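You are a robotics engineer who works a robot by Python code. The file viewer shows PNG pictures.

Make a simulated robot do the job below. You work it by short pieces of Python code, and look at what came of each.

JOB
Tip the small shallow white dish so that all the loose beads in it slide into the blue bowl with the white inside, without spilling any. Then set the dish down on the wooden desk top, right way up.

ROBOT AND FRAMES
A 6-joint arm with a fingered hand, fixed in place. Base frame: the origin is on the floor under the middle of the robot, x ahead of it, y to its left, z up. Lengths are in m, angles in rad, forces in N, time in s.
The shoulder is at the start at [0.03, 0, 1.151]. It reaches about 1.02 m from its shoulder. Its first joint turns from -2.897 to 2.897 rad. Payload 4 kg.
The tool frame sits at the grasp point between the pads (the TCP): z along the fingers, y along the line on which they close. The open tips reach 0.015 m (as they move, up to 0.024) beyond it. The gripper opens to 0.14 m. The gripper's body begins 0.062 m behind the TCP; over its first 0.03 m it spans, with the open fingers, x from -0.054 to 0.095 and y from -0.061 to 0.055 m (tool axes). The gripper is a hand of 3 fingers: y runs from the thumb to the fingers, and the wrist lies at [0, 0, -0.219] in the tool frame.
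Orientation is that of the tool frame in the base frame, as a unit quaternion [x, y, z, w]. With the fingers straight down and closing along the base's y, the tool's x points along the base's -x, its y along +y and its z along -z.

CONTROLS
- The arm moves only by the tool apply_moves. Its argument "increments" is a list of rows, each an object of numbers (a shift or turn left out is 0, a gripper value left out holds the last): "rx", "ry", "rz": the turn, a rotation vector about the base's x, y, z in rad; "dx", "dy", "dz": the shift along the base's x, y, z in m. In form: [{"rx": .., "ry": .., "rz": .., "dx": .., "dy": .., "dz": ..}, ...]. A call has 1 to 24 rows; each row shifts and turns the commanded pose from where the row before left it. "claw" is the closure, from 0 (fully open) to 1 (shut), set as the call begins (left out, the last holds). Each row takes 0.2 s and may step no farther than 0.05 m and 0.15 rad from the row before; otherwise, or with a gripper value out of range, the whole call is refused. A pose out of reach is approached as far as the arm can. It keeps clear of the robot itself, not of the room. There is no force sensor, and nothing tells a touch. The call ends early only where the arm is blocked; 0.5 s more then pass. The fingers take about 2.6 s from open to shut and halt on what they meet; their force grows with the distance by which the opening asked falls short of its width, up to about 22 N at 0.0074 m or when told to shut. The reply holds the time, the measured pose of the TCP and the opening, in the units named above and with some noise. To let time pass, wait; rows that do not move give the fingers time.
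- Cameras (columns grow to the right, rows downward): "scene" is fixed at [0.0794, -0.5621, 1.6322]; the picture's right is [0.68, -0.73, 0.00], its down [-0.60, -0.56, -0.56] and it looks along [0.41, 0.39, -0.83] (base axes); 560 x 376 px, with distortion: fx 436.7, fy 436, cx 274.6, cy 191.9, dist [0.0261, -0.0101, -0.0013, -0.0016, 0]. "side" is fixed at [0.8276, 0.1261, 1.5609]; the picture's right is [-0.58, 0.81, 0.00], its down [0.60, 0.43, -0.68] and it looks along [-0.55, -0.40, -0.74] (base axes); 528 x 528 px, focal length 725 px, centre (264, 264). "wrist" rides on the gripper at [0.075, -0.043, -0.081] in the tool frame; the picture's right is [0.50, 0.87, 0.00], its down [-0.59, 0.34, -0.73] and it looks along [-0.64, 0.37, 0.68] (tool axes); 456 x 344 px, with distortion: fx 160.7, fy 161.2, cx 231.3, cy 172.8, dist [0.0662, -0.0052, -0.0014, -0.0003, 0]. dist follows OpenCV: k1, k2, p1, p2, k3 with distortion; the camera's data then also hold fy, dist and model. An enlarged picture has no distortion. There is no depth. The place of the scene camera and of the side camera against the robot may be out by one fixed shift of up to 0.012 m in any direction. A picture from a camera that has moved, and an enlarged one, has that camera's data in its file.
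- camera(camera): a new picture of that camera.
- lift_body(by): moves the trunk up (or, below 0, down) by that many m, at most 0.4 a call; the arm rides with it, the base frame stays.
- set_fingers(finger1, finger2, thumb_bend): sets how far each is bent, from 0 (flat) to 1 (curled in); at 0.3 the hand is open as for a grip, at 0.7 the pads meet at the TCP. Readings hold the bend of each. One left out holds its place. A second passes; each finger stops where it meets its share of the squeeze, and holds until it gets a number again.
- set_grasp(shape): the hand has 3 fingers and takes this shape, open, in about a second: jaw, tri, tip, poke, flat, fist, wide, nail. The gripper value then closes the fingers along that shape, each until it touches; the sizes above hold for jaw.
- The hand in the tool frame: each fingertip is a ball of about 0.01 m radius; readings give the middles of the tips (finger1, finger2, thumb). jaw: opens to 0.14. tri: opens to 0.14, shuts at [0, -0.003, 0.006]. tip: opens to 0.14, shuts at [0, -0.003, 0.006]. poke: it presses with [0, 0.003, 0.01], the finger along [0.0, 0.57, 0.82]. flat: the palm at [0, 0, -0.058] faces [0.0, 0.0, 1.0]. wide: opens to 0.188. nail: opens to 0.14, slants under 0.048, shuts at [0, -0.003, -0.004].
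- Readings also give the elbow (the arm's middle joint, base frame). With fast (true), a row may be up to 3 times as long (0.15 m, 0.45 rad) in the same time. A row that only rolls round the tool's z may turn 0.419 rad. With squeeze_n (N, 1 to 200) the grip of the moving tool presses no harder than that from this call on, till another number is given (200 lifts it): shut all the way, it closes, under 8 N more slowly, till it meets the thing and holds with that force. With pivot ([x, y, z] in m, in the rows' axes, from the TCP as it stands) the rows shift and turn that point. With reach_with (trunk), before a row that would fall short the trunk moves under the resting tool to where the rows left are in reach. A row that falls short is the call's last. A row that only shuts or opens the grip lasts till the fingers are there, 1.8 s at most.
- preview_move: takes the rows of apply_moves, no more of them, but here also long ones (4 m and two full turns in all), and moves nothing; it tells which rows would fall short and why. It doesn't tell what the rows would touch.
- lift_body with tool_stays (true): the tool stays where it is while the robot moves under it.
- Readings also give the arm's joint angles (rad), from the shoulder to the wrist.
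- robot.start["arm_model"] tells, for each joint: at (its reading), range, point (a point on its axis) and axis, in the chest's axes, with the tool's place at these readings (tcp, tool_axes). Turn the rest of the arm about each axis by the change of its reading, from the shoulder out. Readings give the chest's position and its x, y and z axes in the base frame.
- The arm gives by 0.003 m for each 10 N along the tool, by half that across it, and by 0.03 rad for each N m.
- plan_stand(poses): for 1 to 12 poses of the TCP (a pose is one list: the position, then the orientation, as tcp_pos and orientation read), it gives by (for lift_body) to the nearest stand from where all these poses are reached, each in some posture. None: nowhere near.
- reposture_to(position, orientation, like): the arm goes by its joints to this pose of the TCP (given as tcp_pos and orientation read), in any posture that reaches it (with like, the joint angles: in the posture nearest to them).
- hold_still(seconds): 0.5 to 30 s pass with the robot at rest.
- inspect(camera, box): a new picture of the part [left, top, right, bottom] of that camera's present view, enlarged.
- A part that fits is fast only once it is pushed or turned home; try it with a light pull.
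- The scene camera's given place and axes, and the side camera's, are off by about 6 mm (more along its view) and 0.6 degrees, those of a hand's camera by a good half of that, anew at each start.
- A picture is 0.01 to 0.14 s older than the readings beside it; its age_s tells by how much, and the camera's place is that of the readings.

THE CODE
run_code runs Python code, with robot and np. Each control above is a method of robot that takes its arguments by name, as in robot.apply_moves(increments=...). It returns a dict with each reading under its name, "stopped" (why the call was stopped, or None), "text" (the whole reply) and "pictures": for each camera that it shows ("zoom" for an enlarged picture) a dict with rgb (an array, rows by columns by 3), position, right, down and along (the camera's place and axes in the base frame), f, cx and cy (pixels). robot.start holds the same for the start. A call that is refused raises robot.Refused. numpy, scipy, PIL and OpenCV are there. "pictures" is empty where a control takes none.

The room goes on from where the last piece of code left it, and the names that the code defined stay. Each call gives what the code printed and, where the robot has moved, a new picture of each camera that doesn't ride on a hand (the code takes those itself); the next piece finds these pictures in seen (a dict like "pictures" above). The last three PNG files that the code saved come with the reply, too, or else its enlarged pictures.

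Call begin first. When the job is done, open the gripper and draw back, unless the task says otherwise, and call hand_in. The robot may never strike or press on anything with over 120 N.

Request:
begin()

```text
The code runs in /workdir/runs/start0.
time: 0.0
tcp_pos: [0.4565, 0.0536, 1.1111]
orientation: [-0.001, 1.0, 0.001, 0.0]
width: 0.1401
shape: jaw
bend: [0.3, 0.3, 0.3]
fingertips: [[0.0702, 0.0397, 0.0054], [-0.069, 0.0398, 0.0059], [0.0001, -0.0805, 0.0058]]
joint angles: [-0.124, 0.129, 0.0, 2.14, 0.0, 1.571, -1.447]
elbow: [0.0792, 0.0061, 1.5121]
trunk travel left (down, up): [-0.15, 0.44]
chest position: [0.0002, 0.0006, 1.1501]
chest axes: [[1.0, 0.0002, -0.0002], [-0.0002, 1.0, -0.0001], [0.0002, 0.0001, 1.0]]
at 0 s; pictures: scene, side
```

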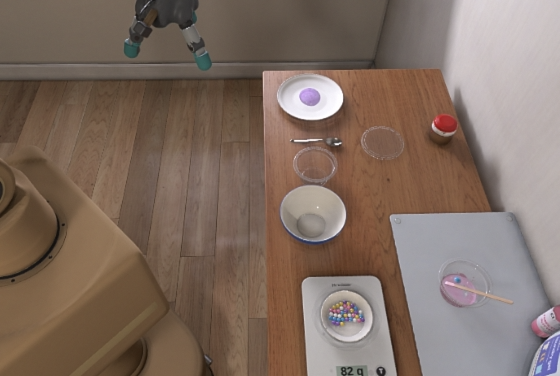

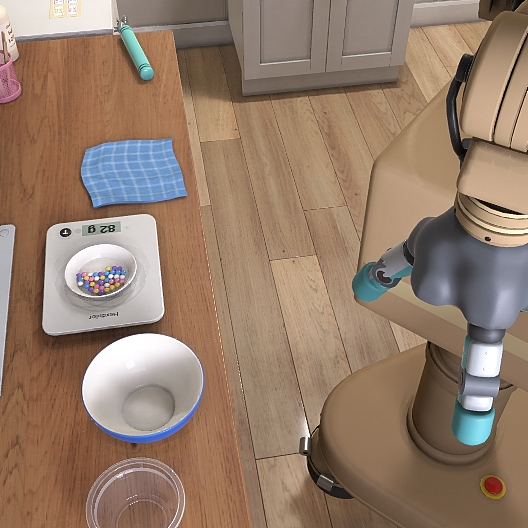

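```python
s=robot.start
for k,v in s.items():
    if k not in('pictures',): print(k,v)
for c,p in s['pictures'].items():
    print(c,{k:v for k,v in p.items() if k!='rgb'})
a=robot.inspect(camera='side',box=[30,200,180,350])
b=robot.inspect(camera='scene',box=[290,265,410,376])
c=robot.camera(camera='wrist')
from PIL import Image
Image.fromarray(a['pictures']['zoom']['rgb']).save('a.png')
Image.fromarray(b['pictures']['zoom']['rgb']).save('b.png')
Image.fromarray(c['pictures']['wrist']['rgb']).save('c.png')
print({k:v for k,v in a['pictures']['zoom'].items() if k!='rgb'})
print({k:v for k,v in c['pictures']['wrist'].items() if k!='rgb'})
```

```text
stopped None
text time: 0.0
tcp_pos: [0.4565, 0.0536, 1.1111]
orientation: [-0.001, 1.0, 0.001, 0.0]
width: 0.1401
shape: jaw
bend: [0.3, 0.3, 0.3]
fingertips: [[0.0702, 0.0397, 0.0054], [-0.069, 0.0398, 0.0059], [0.0001, -0.0805, 0.0058]]
joint angles: [-0.124, 0.129, 0.0, 2.14, 0.0, 1.571, -1.447]
elbow: [0.0792, 0.0061, 1.5121]
trunk travel left (down, up): [-0.15, 0.44]
chest position: [0.0002, 0.0006, 1.1501]
chest axes: [[1.0, 0.0002, -0.0002], [-0.0002, 1.0, -0.0001], [0.0002, 0.0001, 1.0]]
time 0.0
tcp_pos [0.4565, 0.0536, 1.1111]
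orientation [-0.001, 1.0, 0.001, 0.0]
width 0.1401
shape jaw
bend [0.3, 0.3, 0.3]
fingertips [[0.0702, 0.0397, 0.0054], [-0.069, 0.0398, 0.0059], [0.0001, -0.0805, 0.0058]]
joint angles [-0.124, 0.129, 0.0, 2.14, 0.0, 1.571, -1.447]
elbow [0.0792, 0.0061, 1.5121]
trunk travel left (down, up) [-0.15, 0.44]
chest position [0.0002, 0.0006, 1.1501]
chest axes [[1.0, 0.0002, -0.0002], [-0.0002, 1.0, -0.0001], [0.0002, 0.0001, 1.0]]
arm_model {'at': [-0.12392, 0.12933, 0.0, 2.13977, -0.00017, 1.5708, -1.44688], 'range': [[-2.86234, 2.86234], [-0.90757, 1.46608], [0.0, 0.0], [0.48869, 2.9147], [-2.86234, 2.86234], [-2.00713, 2.00713], [-3.00197, 3.00197]], 'point': [[0.0298, -0.0001, -0.1654], [0.0298, -0.0001, 0.0003], [0.0438, 0.0017, 0.1085], [0.0764, 0.0057, 0.3612], [0.3573, 0.0407, 0.1802], [0.4565, 0.0531, 0.1803], [0.4565, 0.0531, 0.1153]], 'axis': [[0.0002, 0.0001, -1.0], [0.0, 0.0, 0.0], [0.0, 0.0, 0.0], [0.0, 0.0, 0.0], [0.9923, 0.1236, 0.0002], [-0.1236, 0.9923, 0.0], [0.0002, 0.0, -1.0]], 'slides': [False, False, False, False, False, False, False], 'tcp': [0.4566, 0.0531, -0.0388], 'tool_axes': [[-1.0, -0.0001, -0.0002], [-0.0001, 1.0, 0.0], [0.0002, 0.0, -1.0]]}
scene {'position': array([ 0.0794, -0.5621,  1.6322]), 'right': array([ 0.6837, -0.7298,  0.    ]), 'down': array([-0.6025, -0.5644, -0.5643]), 'along': array([ 0.4118,  0.3858, -0.8256]), 'f': 436.7, 'cx': 274.6, 'cy': 191.9, 'fy': 436.0, 'dist': array([ 0.0261, -0.0101, -0.0013, -0.0016,  0.    ]), 'model': 'radial', 'age_s': 0.07}
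wrist {'position': array([0.3811, 0.0093, 1.1908]), 'right': array([-4.997e-01,  8.662e-01,  2.000e-04]), 'down': array([0.5879, 0.339 , 0.7344]), 'along': array([ 0.636 ,  0.3671, -0.6787]), 'f': 160.7, 'cx': 231.3, 'cy': 172.8, 'fy': 161.2, 'dist': array([ 0.0662, -0.0052, -0.0014, -0.0003,  0.    ]), 'model': 'radial', 'age_s': 0.048}
side {'position': array([0.8276, 0.1261, 1.5609]), 'right': array([-0.5831,  0.8124,  0.    ]), 'down': array([ 0.5975,  0.4288, -0.6776]), 'along': array([-0.5505, -0.3951, -0.7354]), 'f': 725.3, 'cx': 264.0, 'cy': 264.0, 'age_s': 0.097}
{'position': array([0.8276, 0.1261, 1.5609]), 'right': array([-0.5831,  0.8124,  0.    ]), 'down': array([ 0.5975,  0.4288, -0.6776]), 'along': array([-0.5505, -0.3951, -0.7354]), 'f': 2553.2, 'cx': 823.7, 'cy': 225.3, 'age_s': 0.097}
{'position': array([0.3811, 0.0093, 1.1908]), 'right': array([-4.997e-01,  8.662e-01,  2.000e-04]), 'down': array([0.5879, 0.339 , 0.7344]), 'along': array([ 0.636 ,  0.3671, -0.6787]), 'f': 160.7, 'cx': 231.3, 'cy': 172.8, 'fy': 161.2, 'dist': array([ 0.0662, -0.0052, -0.0014, -0.0003,  0.    ]), 'model': 'radial', 'age_s': 0.048}
at 0 s; pictures: a.png, b.png, c.png
```

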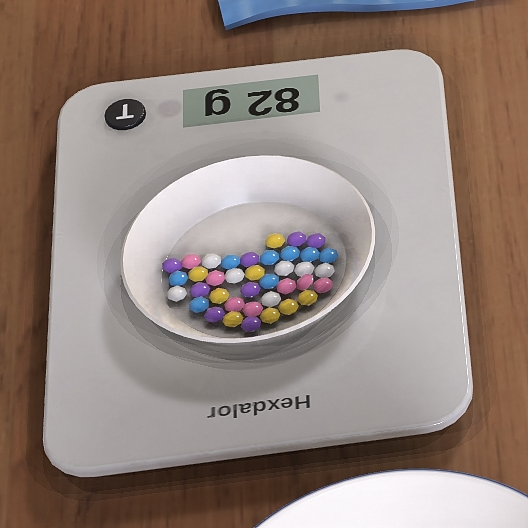

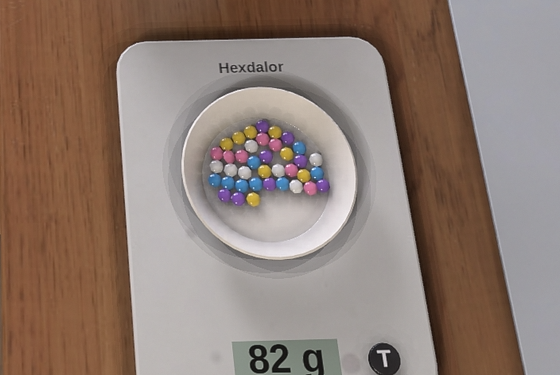

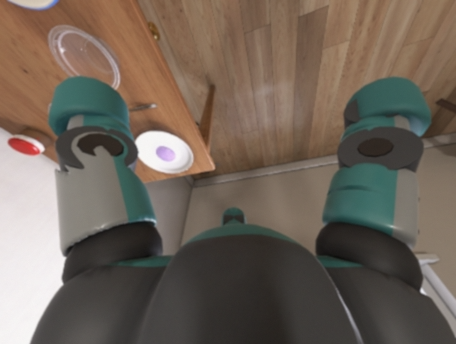

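```python
import cv2
from scipy.spatial.transform import Rotation as R
from scipy.optimize import least_squares
def ray(p,u,v):
    if 'dist' in p and p.get('dist') is not None:
        K=np.array([[p['f'],0,p['cx']],[0,p.get('fy',p['f']),p['cy']],[0,0,1.]])
        x,y=cv2.undistortPoints(np.array([[[u,v]]],float),K,np.array(p['dist']))[0,0]
    else:
        x,y=(u-p['cx'])/p['f'],(v-p['cy'])/p['f']
    d=np.array(p['along'])+x*np.array(p['right'])+y*np.array(p['down'])
    return np.array(p['position']),d/np.linalg.norm(d)
def onz(p,u,v,z):
    o,d=ray(p,u,v); return o+d*(z-o[2])/d[2]
def tri(*obs):
    A=np.zeros((3,3));b=np.zeros(3);rs=[]
    for p,u,v in obs:
        o,d=ray(p,u,v);M=np.eye(3)-np.outer(d,d);A+=M;b+=M@o;rs.append((o,M))
    x=np.linalg.solve(A,b)
    return x,[np.linalg.norm(M@(x-o)) for o,M in rs]
def proj(p,X):
    X=np.atleast_2d(X)-np.array(p['position'])
    C=np.stack([X@np.array(p['right']),X@np.array(p['down']),X@np.array(p['along'])],1)
    K=np.array([[p['f'],0,p['cx']],[0,p.get('fy',p['f']),p['cy']],[0,0,1.]])
    d=np.array(p['dist']) if p.get('dist') is not None else np.zeros(5)
    return cv2.projectPoints(C,np.zeros(3),np.zeros(3),K,d)[0][:,0]
def zoom(cam,box,name=None):
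    p=robot.inspect(camera=cam,box=box)['pictures']['zoom']
    if name: Image.fromarray(p['rgb']).save(name)
    return p
dS=a['pictures']['zoom'];dC=b['pictures']['zoom']
print('T',tri((dS,125,114),(dC,384,358)))
print('yellow',tri((dS,275,241),(dC,253,199)))
print('purple',tri((dS,172,265),(dC,323,185)))
print('purple2',tri((dS,251,325),(dC,262,125)))
bS=zoom('side',[65,315,215,465],'a.png'); bC=zoom('scene',[265,170,365,260],'b.png')
print(bS['rgb'].shape,bC['rgb'].shape)
```

```text
T (array([ 0.35514231, -0.58462799,  0.7664476 ]), [np.float64(0.005779302252282407), np.float64(0.005779302252282491)])
yellow (array([ 0.37359648, -0.47660616,  0.76947382]), [np.float64(0.004934301048752324), np.float64(0.004934301048752222)])
purple (array([ 0.40844364, -0.5015828 ,  0.76955463]), [np.float64(0.005055322153920085), np.float64(0.0050553221539200496)])
purple2 (array([ 0.41274262, -0.45260986,  0.76898442]), [np.float64(0.00477839432767298), np.float64(0.0047783943276731135)])
(528, 528, 3) (375, 560, 3)
at 0 s; pictures: a.png, b.png
```

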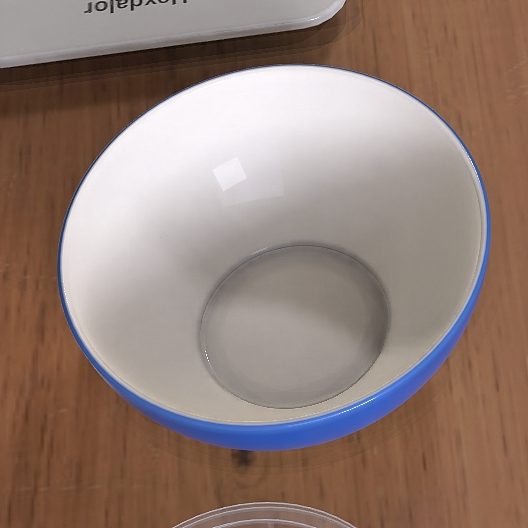

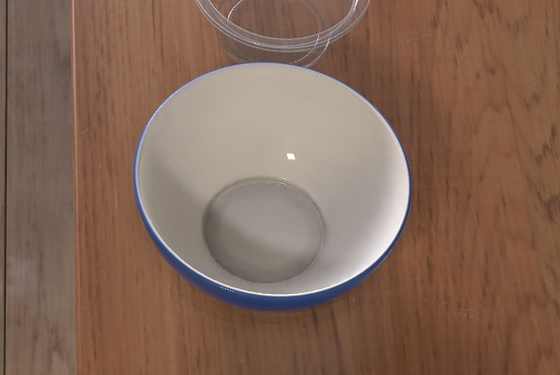

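```python
def circfit(obs,x0):
    # obs: list of (p,pts)
    def res(x):
        r=[]
        for p,pts in obs:
            for u,v in pts:
                X=onz(p,u,v,x[2]); r.append(np.hypot(X[0]-x[0],X[1]-x[1])-x[3])
        return r
    s=least_squares(res,x0); return s.x,np.std(s.fun)
def circ_at(p,pts,z):
    P=np.array([onz(p,u,v,z)[:2] for u,v in pts])
    A=np.c_[2*P,np.ones(len(P))]; s=np.linalg.lstsq(A,(P**2).sum(1),rcond=None)[0]
    r=np.sqrt(s[2]+s[0]**2+s[1]**2)
    return np.r_[s[:2],r].round(4),np.std(np.linalg.norm(P-s[:2],axis=1)).round(5)
bowlS=[(60,264),(100,157),(200,83),(296,65),(400,90),(460,141),(489,222),(452,328),(350,405),(245,424),(150,402),(85,345)]
bowlC=[(136,180),(160,107),(215,70),(265,63),(335,80),(390,130),(410,190),(385,252),(330,288),(275,296),(210,280),(155,230)]
dishS=[(122,258),(150,202),(200,168),(262,155),(330,170),(375,232),(352,293),(300,328),(235,341),(170,326),(135,295)]
dishC=[(182,165),(200,115),(262,87),(325,108),(356,175),(335,234),(275,259),(215,236)]
print(circfit([(bS,bowlS),(bC,bowlC)],[.5,-.35,.8,.07]))
print(circfit([(dS,dishS),(dC,dishC)],[.39,-.48,.8,.05]))
for z in (.78,.79,.8,.81,.82):
    print(z,circ_at(bS,bowlS,z),circ_at(bC,bowlC,z),circ_at(dS,dishS,z),circ_at(dC,dishC,z))
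S=s['pictures']['side'];C=s['pictures']['scene']
zoom('side',[0,0,264,264],'a.png');zoom('scene',[250,50,560,376],'b.png');zoom('side',[55,225,150,320],'c.png');
```

```text
(array([ 0.50985588, -0.27968718,  0.8120692 ,  0.07293329]), np.float64(0.0024048010831012358))
(array([ 0.38906749, -0.47434229,  0.7830626 ,  0.05152855]), np.float64(0.0031025660633360918))
0.78 (array([ 0.4983, -0.2996,  0.0767]), np.float64(0.00031)) (array([ 0.5243, -0.2662,  0.075 ]), np.float64(0.00076)) (array([ 0.39  , -0.4794,  0.0517]), np.float64(0.00063)) (array([ 0.3866, -0.4705,  0.0511]), np.float64(0.00069))
0.79 (array([ 0.5025, -0.2942,  0.0758]), np.float64(0.0003)) (array([ 0.519 , -0.2696,  0.0741]), np.float64(0.00075)) (array([ 0.3956, -0.4716,  0.051 ]), np.float64(0.00062)) (array([ 0.383 , -0.4716,  0.0505]), np.float64(0.00068))
0.8 (array([ 0.5067, -0.2887,  0.0748]), np.float64(0.0003)) (array([ 0.5138, -0.2731,  0.0733]), np.float64(0.00074)) (array([ 0.4012, -0.4638,  0.0503]), np.float64(0.00061)) (array([ 0.3794, -0.4726,  0.0499]), np.float64(0.00068))
0.81 (array([ 0.511 , -0.2833,  0.0738]), np.float64(0.00029)) (array([ 0.5086, -0.2766,  0.0724]), np.float64(0.00073)) (array([ 0.4068, -0.4561,  0.0497]), np.float64(0.0006)) (array([ 0.3758, -0.4737,  0.0493]), np.float64(0.00067))
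0.82 (array([ 0.5152, -0.2778,  0.0728]), np.float64(0.00029)) (array([ 0.5034, -0.2801,  0.0715]), np.float64(0.00072)) (array([ 0.4124, -0.4483,  0.049 ]), np.float64(0.00059)) (array([ 0.3722, -0.4748,  0.0487]), np.float64(0.00066))
at 0 s; pictures: a.png, b.png, c.png
```

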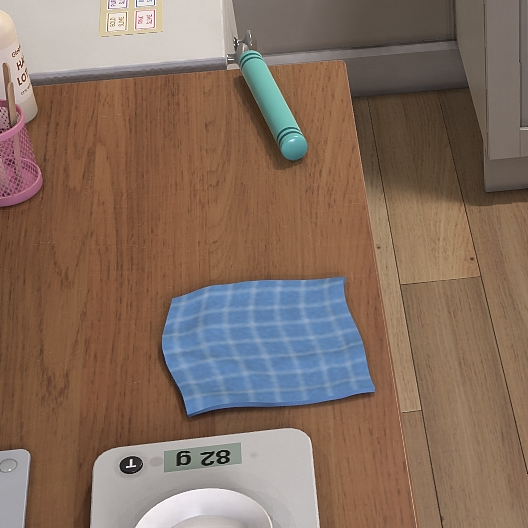

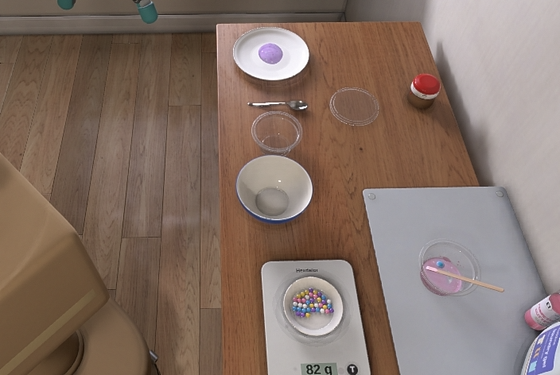

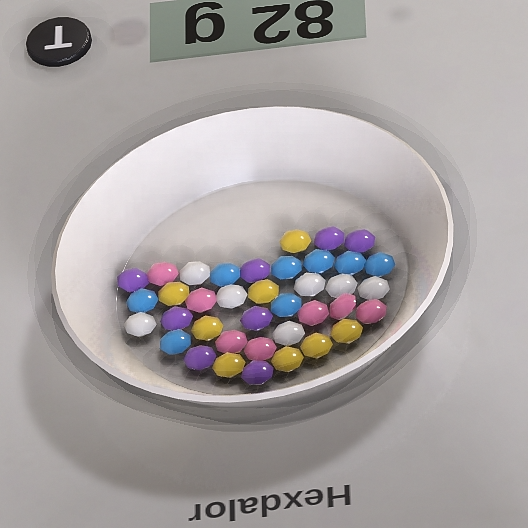

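```python
for n,(u,v) in dict(edge0=(263,71),edge1=(267,370),cornerR=(441,69),matTL=(390,214),matTR=(513,212),matBL=(423,375),lid=(382,143),jar=(440,138),tub=(315,175),free=(400,185),scTL=(303,278),scTR=(381,277)).items():
    print(n,onz(C,u,v,0.745).round(3))
for n,(u,v) in dict(edge0=(172,31),edge1=(252,520),free=(80,90),cloth=(130,170),matc=(15,226),scA=(45,335),scB=(163,320)).items():
    print('S',n,onz(S,u,v,0.745).round(3))
print('mat rivet',tri((C,398,219),(S,4,233)))
def st(r):
    print({k:r[k] for k in ('time','tcp_pos','orientation','width','bend','fingertips','joint angles','stopped') if k in r})
r=robot.apply_moves(increments=[{'claw':0.26}]) if False else None
help(robot.apply_moves)
```

```text
edge0 [0.822 0.181 0.745]
edge1 [ 0.209 -0.421  0.745]
cornerR [ 1.196 -0.207  0.745]
matTL [ 0.663 -0.391  0.745]
matTR [ 0.867 -0.601  0.745]
matBL [ 0.406 -0.644  0.745]
lid [ 0.833 -0.248  0.745]
jar [ 0.953 -0.352  0.745]
tub [ 0.63  -0.187  0.745]
free [ 0.75  -0.361  0.745]
scTL [ 0.399 -0.347  0.745]
scTR [ 0.516 -0.469  0.745]
S edge0 [-0.226 -0.876  0.745]
S edge1 [ 0.551 -0.089  0.745]
S free [ 0.05  -0.877  0.745]
S cloth [ 0.172 -0.631  0.745]
S matc [ 0.383 -0.686  0.745]
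S scA [ 0.506 -0.483  0.745]
S scB [ 0.389 -0.366  0.745]
mat rivet (array([ 0.51919028, -0.45485839,  0.97273522]), [np.float64(0.005734954521218992), np.float64(0.005734954521218902)])
Help on function call in module __main__:

call(**given)
at 0 s; pictures: none, as the robot has not moved
```

```python
last=s
def cur():
    return np.array(last['tcp_pos']),R.from_quat(last['orientation'])
def rows_to(p0,R0,p1,R1,step=0.03,astep=0.1,n=None):
    dp=np.array(p1)-p0; rv=(R1*R0.inv()).as_rotvec()
    if n is None: n=max(1,int(np.ceil(max(np.linalg.norm(dp)/step,np.linalg.norm(rv)/astep))))
    return [dict(dx=float(dp[0]/n),dy=float(dp[1]/n),dz=float(dp[2]/n),rx=float(rv[0]/n),ry=float(rv[1]/n),rz=float(rv[2]/n)) for _ in range(n)]
def do(rows,**kw):
    global last
    for i in range(0,len(rows),24):
        last=robot.apply_moves(increments=rows[i:i+24],**kw)
        if last['stopped']: print('STOPPED',last['text']); break
    return last
def goto(p1,R1=None,step=0.03,astep=0.1,**kw):
    p0,R0=cur()
    if R1 is None: R1=R0
    return do(rows_to(p0,R0,p1,R1,step,astep),**kw)
Rdown=R.from_quat([0,1,0,0])
def Ryaw(a): return R.from_rotvec([0,0,a])*Rdown
def Rpour(a,t):
    d=Ryaw(a).apply([0,1,0]); ax=np.cross([0,0,1],d)
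    return R.from_rotvec(ax*t)*Ryaw(a)
p0,R0=cur()
for a_ in (-47,-30,0,43):
    a=np.radians(a_); d=Ryaw(a).apply([0,1,0])
    rows=rows_to(p0,R0,[.389,-.474,.9],Ryaw(a),n=1)+rows_to(np.array([.389,-.474,.9]),Ryaw(a),[.389,-.474,.778],Ryaw(a),n=1)
    pa=np.array([.51,-.28,.85])-d*0.05; pb=np.array([.51,-.28,.865])-d*.015
    rows+=rows_to(np.array([.389,-.474,.778]),Ryaw(a),pa,Ryaw(a),n=1)+rows_to(pa,Ryaw(a),pb,Rpour(a,np.radians(85)),n=4)
    print(a_,robot.preview_move(increments=rows)['text'])
try:
    last=robot.apply_moves(increments=[{}],claw=0.26)
except Exception as e:
    print(e)
st(last)
```

```text
-47 would fall short: row 6, 7 (row 6: joint 5 at its end (1 is at the shoulder); short by 0.004 m and 0.105 rad; no clear posture reaches the last pose from here; it does with the tool turned by [0.122, -0.14, 0.192] rad about the base axes; with reach_with the robot looks for a place from which the rows are in reach)
fingertips at the last pose, as now bent (base frame): [[0.45, -0.241, 0.825], [0.545, -0.344, 0.825], [0.49, -0.299, 0.945]]
-30 every row is in reach
fingertips at the last pose, as now bent (base frame): [[0.441, -0.261, 0.825], [0.562, -0.331, 0.825], [0.496, -0.304, 0.945]]
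0 would fall short: row 6, 7 (row 6: joint 3 at its end (1 is at the shoulder); short by 0.005 m and 0.192 rad; the last pose is in reach with the trunk moved by -0.15 m; with reach_with the robot looks for a place from which the rows are in reach)
fingertips at the last pose, as now bent (base frame): [[0.44, -0.298, 0.825], [0.58, -0.298, 0.825], [0.51, -0.308, 0.945]]
43 would fall short: row 1, 2, 3, 5, 6, 7 (row 1: joint 6 at its end (1 is at the shoulder); short by 0.089 m and 0.122 rad; no clear posture reaches the last pose from here; with reach_with the robot looks for a place from which the rows are in reach)
fingertips at the last pose, as now bent (base frame): [[0.471, -0.341, 0.825], [0.573, -0.246, 0.825], [0.529, -0.301, 0.945]]
{'time': 1.5, 'tcp_pos': [0.4566, 0.0535, 1.1111], 'orientation': [-0.001, 1.0, 0.001, 0.0], 'width': 0.0994, 'bend': [0.42, 0.42, 0.42], 'fingertips': [[0.0522, 0.0303, 0.0057], [-0.0521, 0.0296, 0.0063], [-0.0009, -0.0603, 0.0044]], 'joint angles': [-0.124, 0.129, 0.0, 2.14, 0.0, 1.571, -1.447], 'stopped': None}
at 2 s; pictures: scene, side
```

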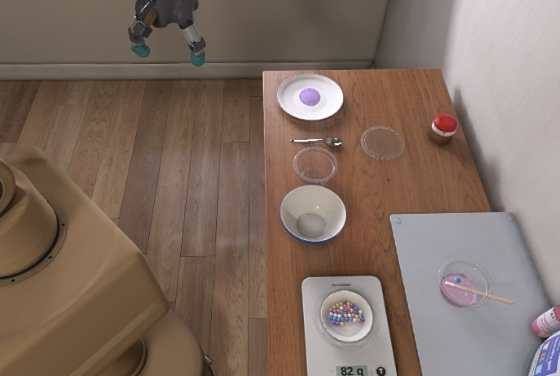

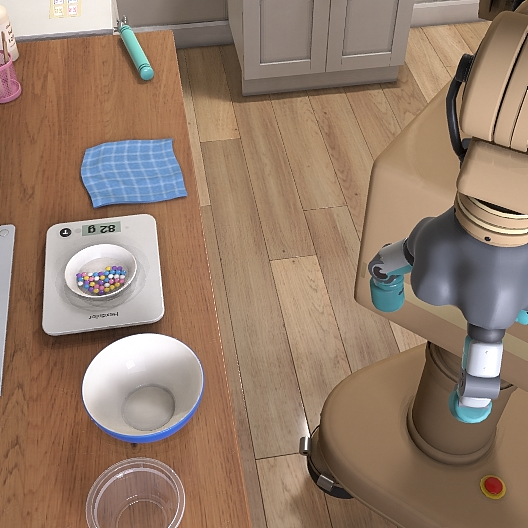

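```python
a=np.radians(-30)
goto([0.50,-0.15,1.08],Ryaw(a),step=0.04); st(last)
goto([0.52,-0.18,1.08],Rpour(a,np.radians(60))); st(last)
def tips(r=None):
    r=r or last
    return np.array(r['tcp_pos'])+R.from_quat(r['orientation']).apply(np.array(r['fingertips']))
def zoomat(cam,X,half,name=None,mark=None):
    P={'side':S,'scene':C}[cam]; u,v=proj(P,X)[0]
    W,H=P['rgb'].shape[1],P['rgb'].shape[0]
    hx=half*(W/H)
    l=int(np.clip(u-hx,0,W-2*hx)); t=int(np.clip(v-half,0,H-2*half))
    p=zoom(cam,[l,t,int(l+2*hx),int(t+2*half)])
    im=p['rgb'].copy()
    if mark is not None:
        for q in proj(p,mark): cv2.circle(im,(int(round(q[0])),int(round(q[1]))),2,(255,0,0),-1)
    if name: Image.fromarray(im).save(name)
    return p
z1=zoomat('side',last['tcp_pos'],130,'a.png',tips()); z2=zoomat('scene',last['tcp_pos'],65,'b.png',tips())
```

```text
{'time': 3.3, 'tcp_pos': [0.5, -0.1519, 1.0808], 'orientation': [0.259, 0.966, -0.001, -0.002], 'width': 0.102, 'bend': [0.41, 0.41, 0.41], 'fingertips': [[0.0534, 0.0308, 0.0049], [-0.0537, 0.0307, 0.0052], [-0.0002, -0.0616, 0.0049]], 'joint angles': [0.311, 0.337, 0.0, 2.189, -0.002, 1.574, -1.356], 'stopped': None}
{'time': 6.0, 'tcp_pos': [0.5198, -0.1772, 1.0776], 'orientation': [0.224, 0.837, -0.483, -0.129], 'width': 0.102, 'bend': [0.41, 0.41, 0.41], 'fingertips': [[0.0534, 0.0308, 0.0049], [-0.0537, 0.0307, 0.0052], [-0.0002, -0.0616, 0.0049]], 'joint angles': [0.024, 0.73, 0.0, 2.337, -0.99, 1.998, -1.302], 'stopped': None}
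at 6 s; pictures: scene, side, a.png, b.png
```

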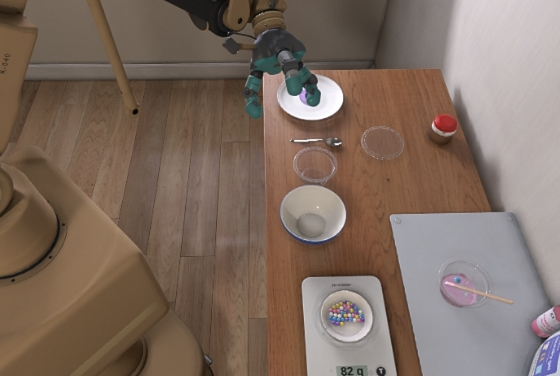

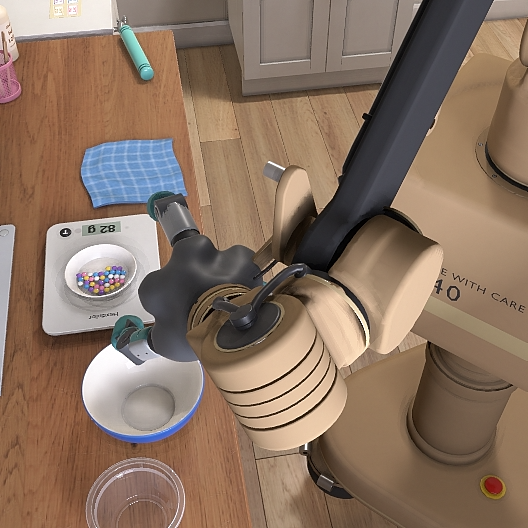

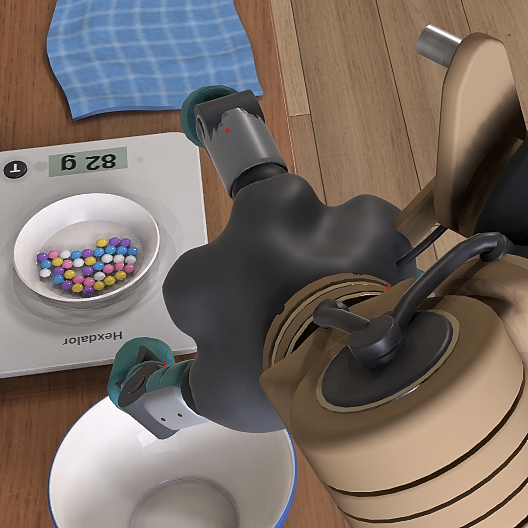

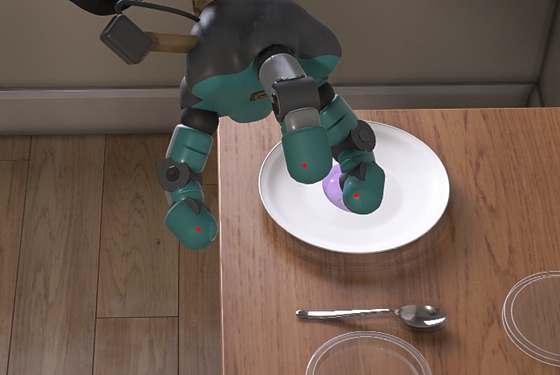

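```python
goto([0.50,-0.20,1.05],Ryaw(a))
goto([0.389,-0.474,0.98],Ryaw(a),step=0.04,claw=0.0)
views=[]
def wshot(name=None,sc=2):
    r=robot.camera(camera='wrist'); p=r['pictures']['wrist']; p['tcp']=np.array(r.get('tcp_pos',last['tcp_pos'])); p['q']=r.get('orientation',last['orientation'])
    if name: Image.fromarray(cv2.resize(p['rgb'],None,fx=sc,fy=sc,interpolation=cv2.INTER_CUBIC)).save(name)
    return p
goto([0.389,-0.474,0.88],Ryaw(a)); robot.hold_still(seconds=0.5); st(last)
views.append(wshot('a.png'))
z1=zoomat('side',last['tcp_pos'],110,'b.png',tips()); z2=zoomat('scene',last['tcp_pos'],70,'c.png',tips())
```

```text
{'time': 11.9, 'tcp_pos': [0.3903, -0.4738, 0.8789], 'orientation': [0.26, 0.966, 0.0, 0.0], 'width': 0.14, 'bend': [0.29, 0.29, 0.3], 'fingertips': [[0.0697, 0.0396, 0.0061], [-0.0693, 0.0403, 0.0066], [0.0002, -0.081, 0.0062]], 'joint angles': [0.922, 0.934, 0.0, 2.498, 0.0, 1.569, -1.967], 'stopped': None}
at 12 s; pictures: scene, side, a.png, b.png, c.png
```

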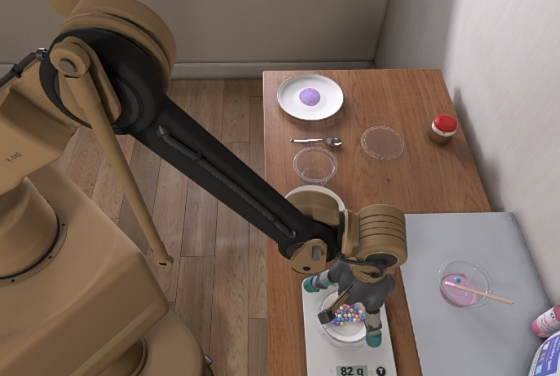

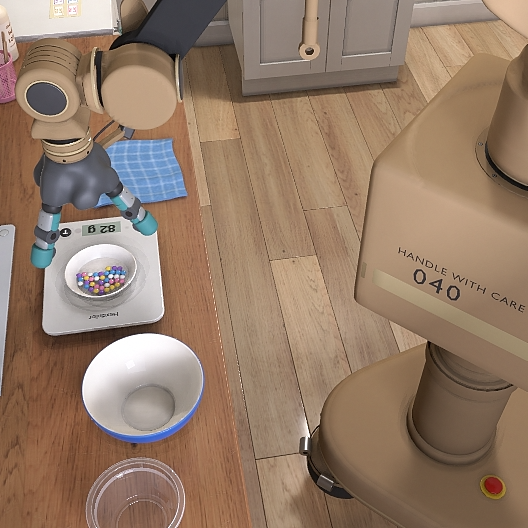

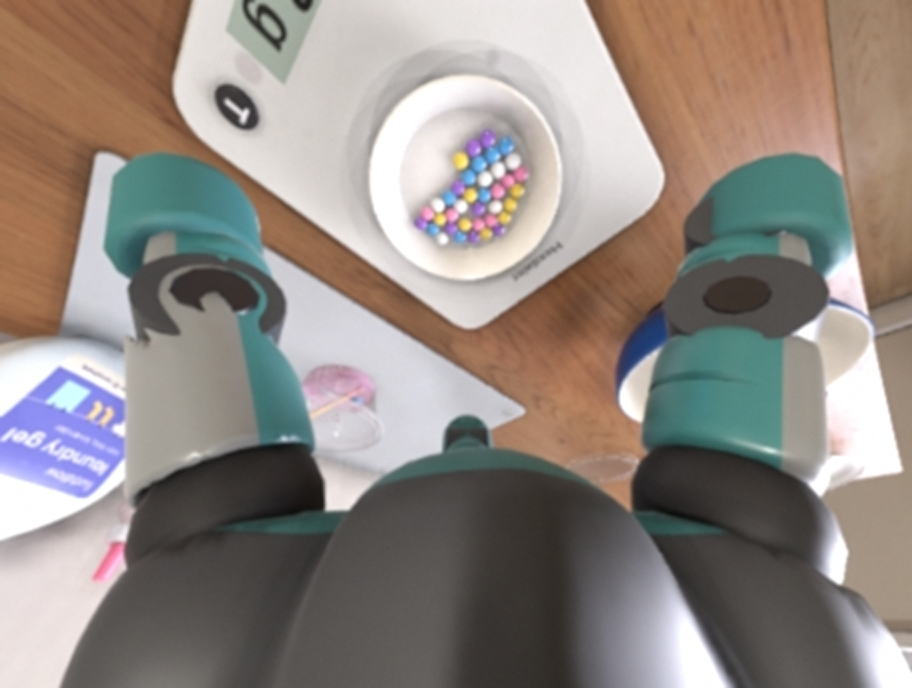

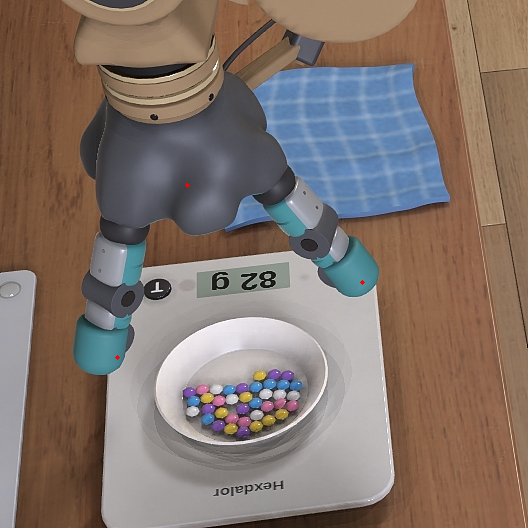

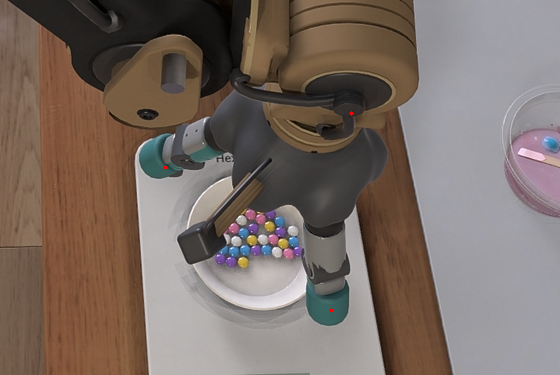

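```python
def und(p,sc=3,half=(150,110),center=None):
    return None
goto([0.389,-0.474,0.845],Ryaw(a)); robot.hold_still(seconds=0.5)
views.append(wshot())
for a_ in (-90,-150,-210):
    goto([0.389,-0.474,0.845],Ryaw(np.radians(a_)),astep=0.14); robot.hold_still(seconds=0.5); st(last)
    views.append(wshot())
goto([0.389,-0.474,0.845],Ryaw(np.radians(-120)),astep=0.14)
goto([0.389,-0.474,0.845],Ryaw(a),astep=0.14); st(last)
def crop(p,X,half=80,sc=5):
    u,v=proj(p,X)[0]; l=int(u-half);t=max(0,int(v-half))
    im=cv2.resize(p['rgb'][t:t+2*half,l:l+2*half],None,fx=sc,fy=sc,interpolation=cv2.INTER_CUBIC)
    return im,l,t
ims=[crop(p,[.389,-.474,.775],80,4) for p in views[1:]]
print([i[1:] for i in ims])
Image.fromarray(np.vstack([np.hstack([ims[0][0],ims[1][0]]),np.hstack([ims[2][0],ims[3][0]])])).save('a.png')
```

```text
{'time': 15.6, 'tcp_pos': [0.3906, -0.4765, 0.8456], 'orientation': [0.71, 0.704, -0.001, -0.001], 'width': 0.14, 'bend': [0.29, 0.29, 0.3], 'fingertips': [[0.0697, 0.0396, 0.0061], [-0.0693, 0.0403, 0.0066], [0.0002, -0.081, 0.0062]], 'joint angles': [0.922, 1.012, 0.0, 2.55, -0.003, 1.573, -0.913], 'stopped': None}
{'time': 18.2, 'tcp_pos': [0.389, -0.4733, 0.8441], 'orientation': [0.965, 0.262, -0.002, -0.003], 'width': 0.14, 'bend': [0.29, 0.29, 0.3], 'fingertips': [[0.0697, 0.0396, 0.0061], [-0.0693, 0.0403, 0.0066], [0.0002, -0.081, 0.0062]], 'joint angles': [0.922, 1.012, 0.0, 2.555, -0.002, 1.578, 0.119], 'stopped': None}
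{'time': 20.6, 'tcp_pos': [0.3881, -0.4725, 0.8448], 'orientation': [0.965, -0.261, 0.002, 0.001], 'width': 0.14, 'bend': [0.29, 0.29, 0.3], 'fingertips': [[0.0697, 0.0396, 0.0061], [-0.0693, 0.0403, 0.0066], [0.0002, -0.081, 0.0062]], 'joint angles': [0.922, 1.007, 0.0, 2.559, -0.002, 1.567, 1.178], 'stopped': None}
{'time': 26.8, 'tcp_pos': [0.3879, -0.4745, 0.8451], 'orientation': [0.26, 0.966, 0.0, -0.001], 'width': 0.14, 'bend': [0.29, 0.29, 0.3], 'fingertips': [[0.0697, 0.0396, 0.0061], [-0.0693, 0.0403, 0.0066], [0.0002, -0.081, 0.0062]], 'joint angles': [0.922, 1.011, 0.0, 2.555, -0.003, 1.571, -1.965], 'stopped': None}
[(150, 41), (151, 41), (152, 43), (152, 42)]
at 27 s; pictures: scene, side, a.png
```

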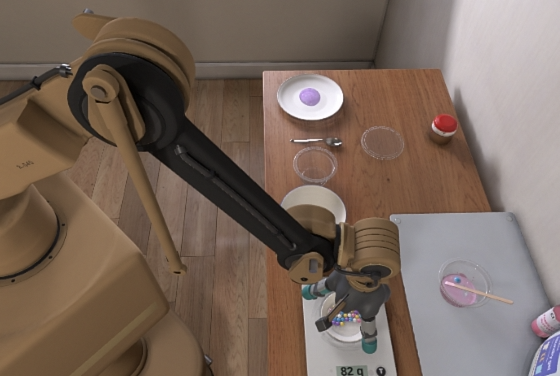

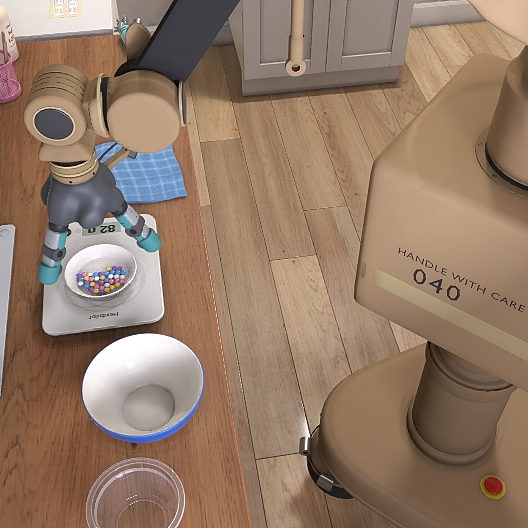

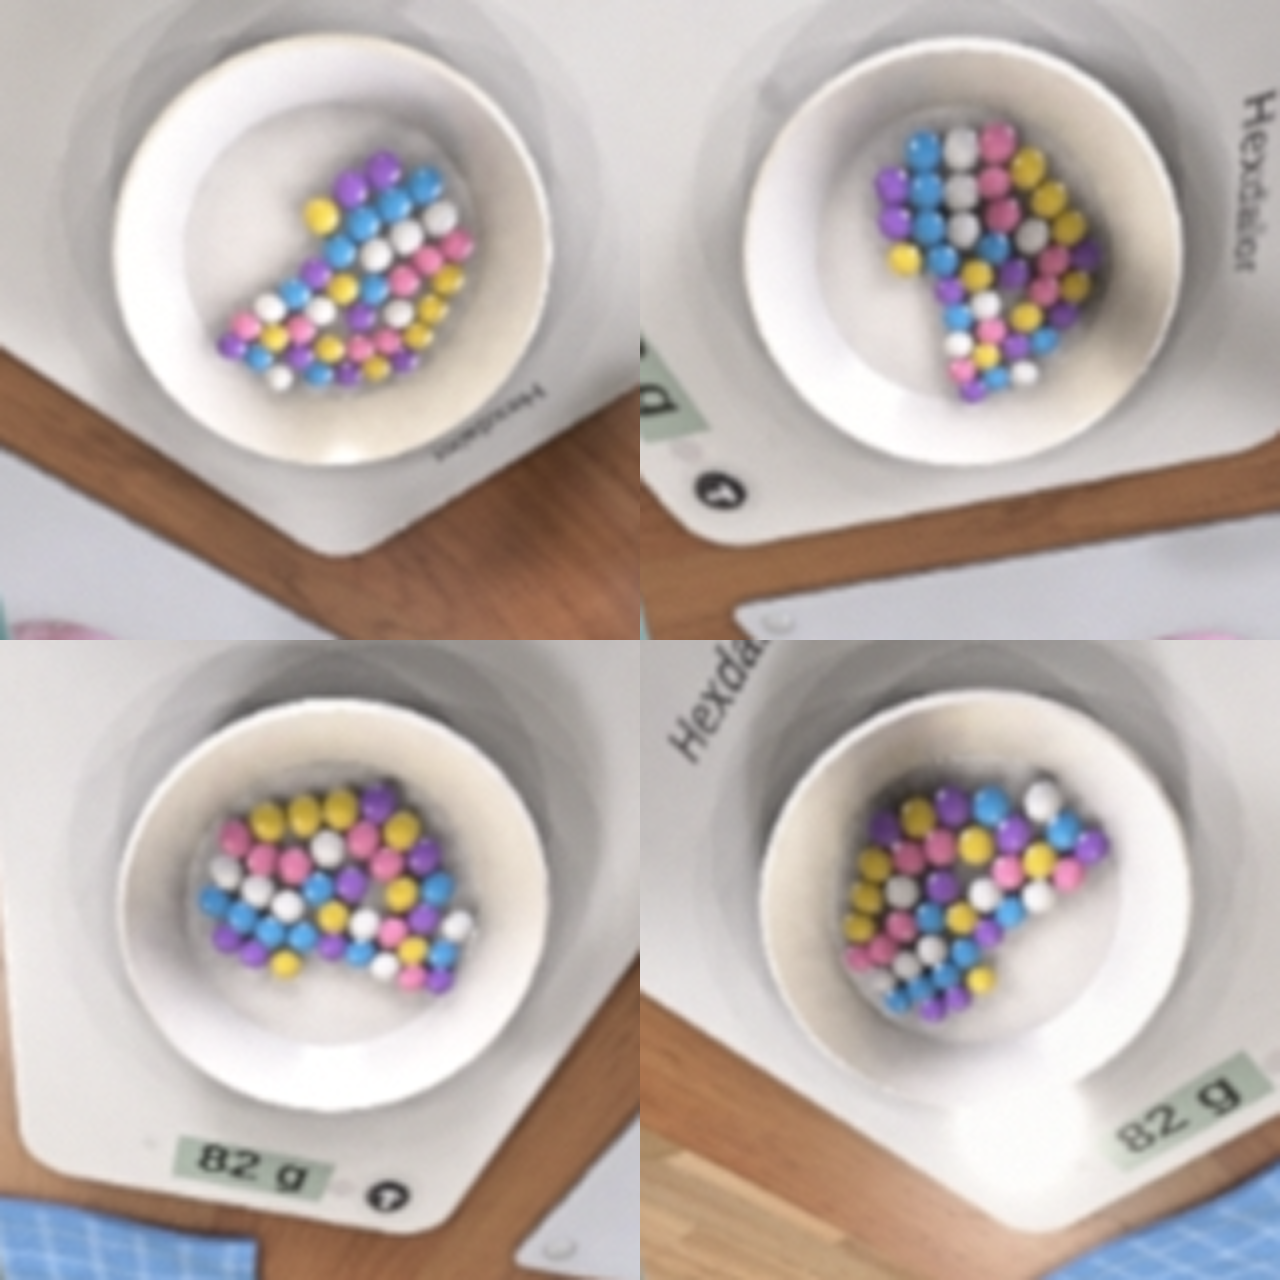

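```python
offs={1:(150,41,0,0),2:(151,41,640,0),3:(152,43,0,640),4:(152,42,640,640)}
def px(i,u,v):
    if i==0: return ((u+.5)/2-.5,(v+.5)/2-.5)
    l,t,ox,oy=offs[i]; return (l+(u-ox+.5)/4-.5,t+(v-oy+.5)/4-.5)
F={'yl':{0:(460,160),1:(320,215),2:(904,260),3:(285,965),4:(981,980)},
'pe':{0:(422,223),1:(232,347),2:(972,391),3:(439,980),4:(1091,847)},
'we':{0:(443,238),1:(280,377),2:(1024,374),3:(457,925),4:(1042,801)},
'pt':{0:(499,230),1:(405,362),2:(1088,256),3:(378,801),4:(884,828)},
'bc':{0:(506,146),1:(425,185),2:(923,151),3:(213,901),4:(897,1000)},
'yc':{0:(471,196),1:(342,289),2:(976,275),3:(333,916),4:(961,917)},
'T':{0:(236,106),2:(720,490),3:(388,1196)},
'rivet':{0:(506,412),2:(778,622),3:(560,1249)},
'dispA':{3:(180,1136),4:(1100,1128)},'dispB':{3:(326,1205),4:(1274,1094)},'dispC':{3:(335,1164),4:(1244,1051),2:(709,432),0:(284,82)}}
del F['dispA']
def corr(p,c):
    q=dict(p); M=np.stack([p['right'],p['down'],p['along']],1)
    M2=M@R.from_rotvec(c[3:6]).as_matrix()
    q['position']=np.array(p['position'])+M@c[:3]; q['right'],q['down'],q['along']=M2.T
    return q
names=list(F)
X0=np.array([tri(*[(views[i],*px(i,*uv)) for i,uv in F[n].items()])[0] for n in names]); print(dict(zip(names,X0.round(4).tolist())))
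def res(x):
    c=x[:6]; r=list(c[:3]/0.003*0.7)+list(c[3:]/0.006*0.7)
    for k,n in enumerate(names):
        for i,uv in F[n].items():
            r+=list(proj(corr(views[i],c),x[6+3*k:9+3*k])[0]-px(i,*uv))
    return r
sol=least_squares(res,np.r_[np.zeros(6),X0.ravel()],loss='soft_l1'); cw=sol.x[:6]
print(cw.round(4),np.std(sol.fun)); print(dict(zip(names,sol.x[6:].reshape(-1,3).round(4).tolist())))
rim={1:[(113,250),(330,33),(551,250),(340,464),(176,98),(490,100),(180,402),(490,405)],
2:[(745,255),(965,36),(1183,250),(965,465),(808,100),(1120,97),(812,408),(1118,405)],
3:[(119,905),(335,697),(549,900),(335,1110),(180,760),(488,757),(185,1052),(485,1050)],
4:[(761,905),(975,688),(1192,895),(825,750),(1128,748),(825,1047),(1130,1043)]}
print(circfit([(corr(views[i],cw),[px(i,*q) for q in rim[i]]) for i in rim],[.39,-.474,.783,.05]))
print(circfit([(views[i],[px(i,*q) for q in rim[i]]) for i in rim],[.39,-.474,.783,.05]))
floor={1:[(184,245),(330,101),(225,145)],2:[(818,250),(860,350),(940,396),(860,148)],3:[(335,1043),(250,1020),(420,1012),(335,760)],4:[(1121,900),(1080,998),(1000,1040)]}
print(circfit([(corr(views[i],cw),[px(i,*q) for q in floor[i]]) for i in floor],[.39,-.474,.765,.035]))
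```

```text
{'yl': [0.3715, -0.4774, 0.7532], 'pe': [0.4089, -0.5038, 0.7538], 'we': [0.4194, -0.4902, 0.754], 'pt': [0.4135, -0.4516, 0.754], 'bc': [0.3644, -0.4517, 0.7534], 'yc': [0.3908, -0.4711, 0.7536], 'T': [0.3508, -0.5951, 0.7471], 'rivet': [0.3953, -0.4614, 0.8893], 'dispB': [0.3318, -0.5782, 0.759], 'dispC': [0.3405, -0.5674, 0.7475]}
[-0.0022  0.0016  0.0017 -0.0038 -0.0004  0.0008] 10.790717782474339
{'yl': [0.3713, -0.4777, 0.7597], 'pe': [0.4075, -0.5034, 0.76], 'we': [0.4178, -0.4903, 0.7601], 'pt': [0.4122, -0.453, 0.7603], 'bc': [0.3645, -0.4528, 0.76], 'yc': [0.3901, -0.4717, 0.76], 'T': [0.3506, -0.5909, 0.7549], 'rivet': [0.4213, -0.4688, 0.8793], 'dispB': [0.3321, -0.5734, 0.7646], 'dispC': [0.3409, -0.5639, 0.7544]}
(array([ 0.38781599, -0.4749055 ,  0.77351848,  0.05347372]), np.float64(0.0007322013232439648))
(array([ 0.38880713, -0.47495422,  0.76761827,  0.05534256]), np.float64(0.0018301596720569295))
(array([ 0.38738098, -0.47503122,  0.75814513,  0.03877242]), np.float64(0.00031965555708517645))
at 27 s; pictures: none, as the robot has not moved
```

```python
for P_ in ([0.45,-0.53,0.86],[0.33,-0.42,0.86],[0.33,-0.51,0.86],[0.43,-0.43,0.87]):
    goto(P_,Ryaw(a)); robot.hold_still(seconds=0.6); views.append(wshot())
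goto([0.389,-0.474,0.86],Ryaw(a))
ims=[]
for p in views[5:]:
    u,v=proj(p,[.389,-.474,.76])[0]; l=int(np.clip(u-80,0,456-160)); t=int(np.clip(v-80,0,344-160))
    ims.append((cv2.resize(p['rgb'][t:t+160,l:l+160],None,fx=4,fy=4,interpolation=cv2.INTER_CUBIC),l,t))
print([i[1:] for i in ims])
Image.fromarray(np.vstack([np.hstack([ims[0][0],ims[1][0]]),np.hstack([ims[2][0],ims[3][0]])])).save('a.png')
```

```text
[(217, 0), (112, 68), (177, 68), (104, 0)]
at 36 s; pictures: scene, side, a.png
```

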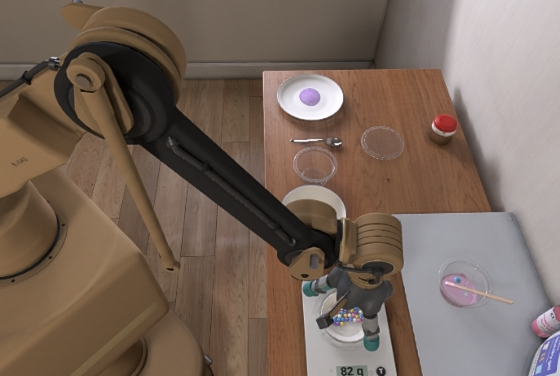

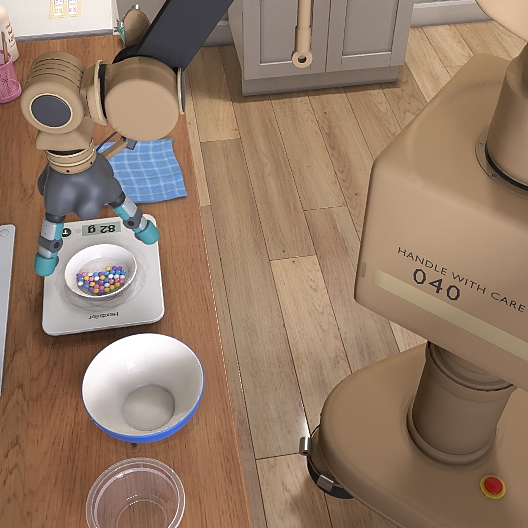

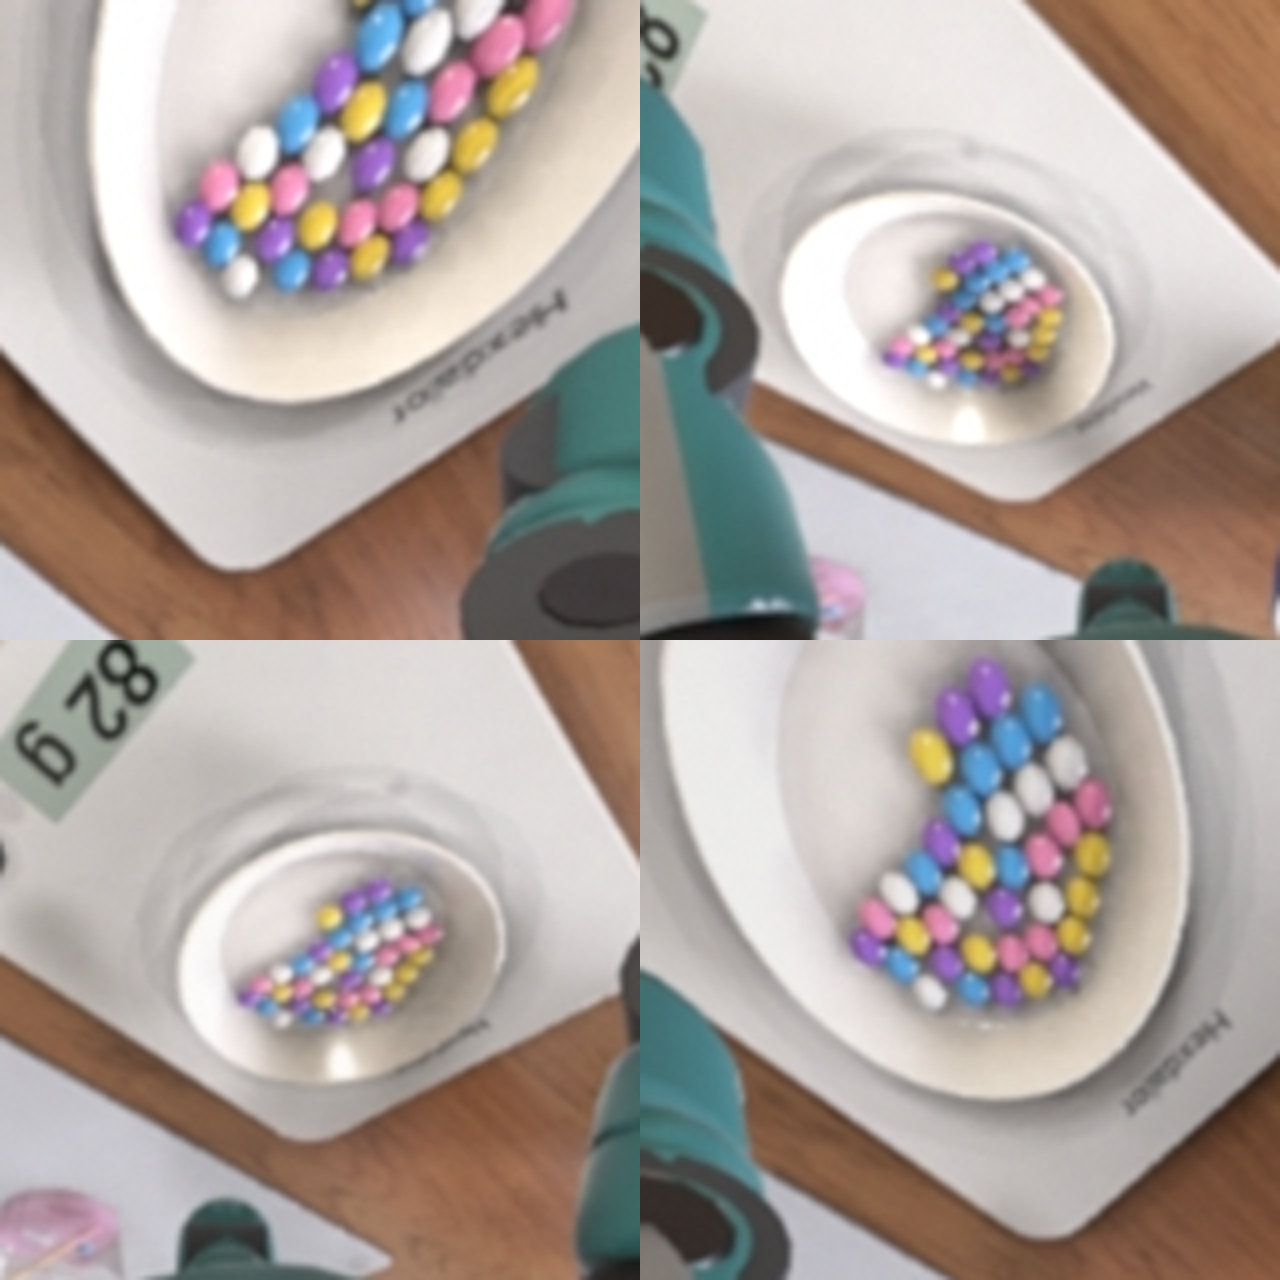

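```python
offs.update({5:(217,0,0,0),6:(112,68,640,0),7:(177,68,0,640),8:(104,0,640,640)})
for n in('rivet','dispB'): F.pop(n,None)
F['yl'].update({6:(944,280),7:(329,917),8:(930,756)})
F['pe'].update({5:(193,226),6:(893,359),7:(248,998),8:(868,945)})
F['we'].update({5:(240,277),6:(937,380),7:(283,1019),8:(931,992)})
F['pt'].update({5:(411,243),6:(1031,370),7:(381,1008),8:(1064,971)})
F['bc'].update({6:(1015,258),7:(411,899),8:(1041,711)})
F['yc'].update({5:(364,111),6:(971,324),7:(340,961),8:(975,863)})
F['dispC'].update({7:(57,822)})
F['H']={1:(541,388),2:(1260,95),5:(563,296),6:(1147,384),7:(487,1022),8:(1224,1016)}
F['r']={1:(437,455),2:(1245,272),5:(398,415),6:(1080,429),8:(1128,1110)}
names=list(F)
X0=np.array([tri(*[(views[i],*px(i,*uv)) for i,uv in F[n].items()])[0] for n in names])
sol=least_squares(res,np.r_[np.zeros(6),X0.ravel()],loss='soft_l1'); cw=sol.x[:6]
print(cw.round(4),np.std(sol.fun)); FX=dict(zip(names,sol.x[6:].reshape(-1,3))); print({k:v.round(4).tolist() for k,v in FX.items()})
rim.update({5:[(90,110),(130,300),(290,404),(470,335),(600,205)],6:[(781,290),(900,191),(1050,245),(1114,350),(1000,444),(850,400)],7:[(178,975),(370,831),(505,940),(320,1082)],8:[(662,690),(1190,860),(1000,1101),(800,1000)]})
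print(circfit([(corr(views[i],cw),[px(i,*q) for q in rim[i]]) for i in rim],[.39,-.474,.783,.05]))
floor.update({5:[(156,100)],6:[(845,285),(920,212)],7:[(220,955),(350,858)],8:[(779,750)]})
print(circfit([(corr(views[i],cw),[px(i,*q) for q in floor[i]]) for i in floor],[.39,-.474,.765,.035]))
for n,uS,uC in (('yl',(275,241),(253,199)),('pe',(172,265),(323,185)),('pt',(251,325),(262,125)),('T',(125,114),(384,358))):
    print(n,(onz(dS,*uS,FX[n][2])-FX[n]).round(4),(onz(dC,*uC,FX[n][2])-FX[n]).round(4))
```

```text
[-0.0021  0.0043  0.0039 -0.0013  0.0019 -0.0058] 0.41847261056468327
{'yl': [0.3721, -0.4776, 0.766], 'pe': [0.407, -0.5022, 0.7661], 'we': [0.4168, -0.4893, 0.7663], 'pt': [0.411, -0.4534, 0.7666], 'bc': [0.3651, -0.4536, 0.7662], 'yc': [0.3898, -0.4717, 0.7663], 'T': [0.3529, -0.5881, 0.7605], 'dispC': [0.3433, -0.561, 0.7608], 'H': [0.4235, -0.4105, 0.7612], 'r': [0.4502, -0.4381, 0.7621]}
(array([ 0.38772424, -0.47467829,  0.7790324 ,  0.05151723]), np.float64(0.0007324122628286756))
(array([ 0.38758625, -0.47503222,  0.76449418,  0.03730164]), np.float64(0.0005367074120363123))
yl [ 0.0025 -0.0058  0.    ] [-0.0009  0.0047  0.    ]
pe [ 0.0025 -0.0066  0.    ] [-0.0011  0.0043  0.    ]
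pt [ 0.0033 -0.0049  0.    ] [-0.001   0.0044  0.    ]
T [ 0.0019 -0.0071  0.    ] [-0.0003  0.0074  0.    ]
at 36 s; pictures: none, as the robot has not moved
```

```python
DISH=np.array([0.3877,-0.4747,0.779])
v2=[]
goto([0.389,-0.474,0.90],Ryaw(a))
for P_ in ([0.51,-0.28,0.90],[0.58,-0.25,0.90],[0.70,-0.33,0.87],[0.76,-0.30,0.87]):
    goto(P_,Ryaw(a)); robot.hold_still(seconds=0.6); v2.append(wshot())
st(last)
ims=[cv2.resize(p['rgb'][0:220,78:378],None,fx=2.5,fy=2.5,interpolation=cv2.INTER_CUBIC) for p in v2]
Image.fromarray(np.vstack([np.hstack(ims[:2]),np.hstack(ims[2:])])).save('a.png')
```

```text
{'time': 43.9, 'tcp_pos': [0.7528, -0.3028, 0.8704], 'orientation': [0.258, 0.966, 0.002, 0.002], 'width': 0.14, 'bend': [0.29, 0.29, 0.3], 'fingertips': [[0.0697, 0.0396, 0.0061], [-0.0693, 0.0403, 0.0066], [0.0002, -0.081, 0.0062]], 'joint angles': [0.398, 1.466, 0.0, 1.873, 0.005, 1.567, -1.449], 'stopped': None}
at 44 s; pictures: scene, side, a.png
```

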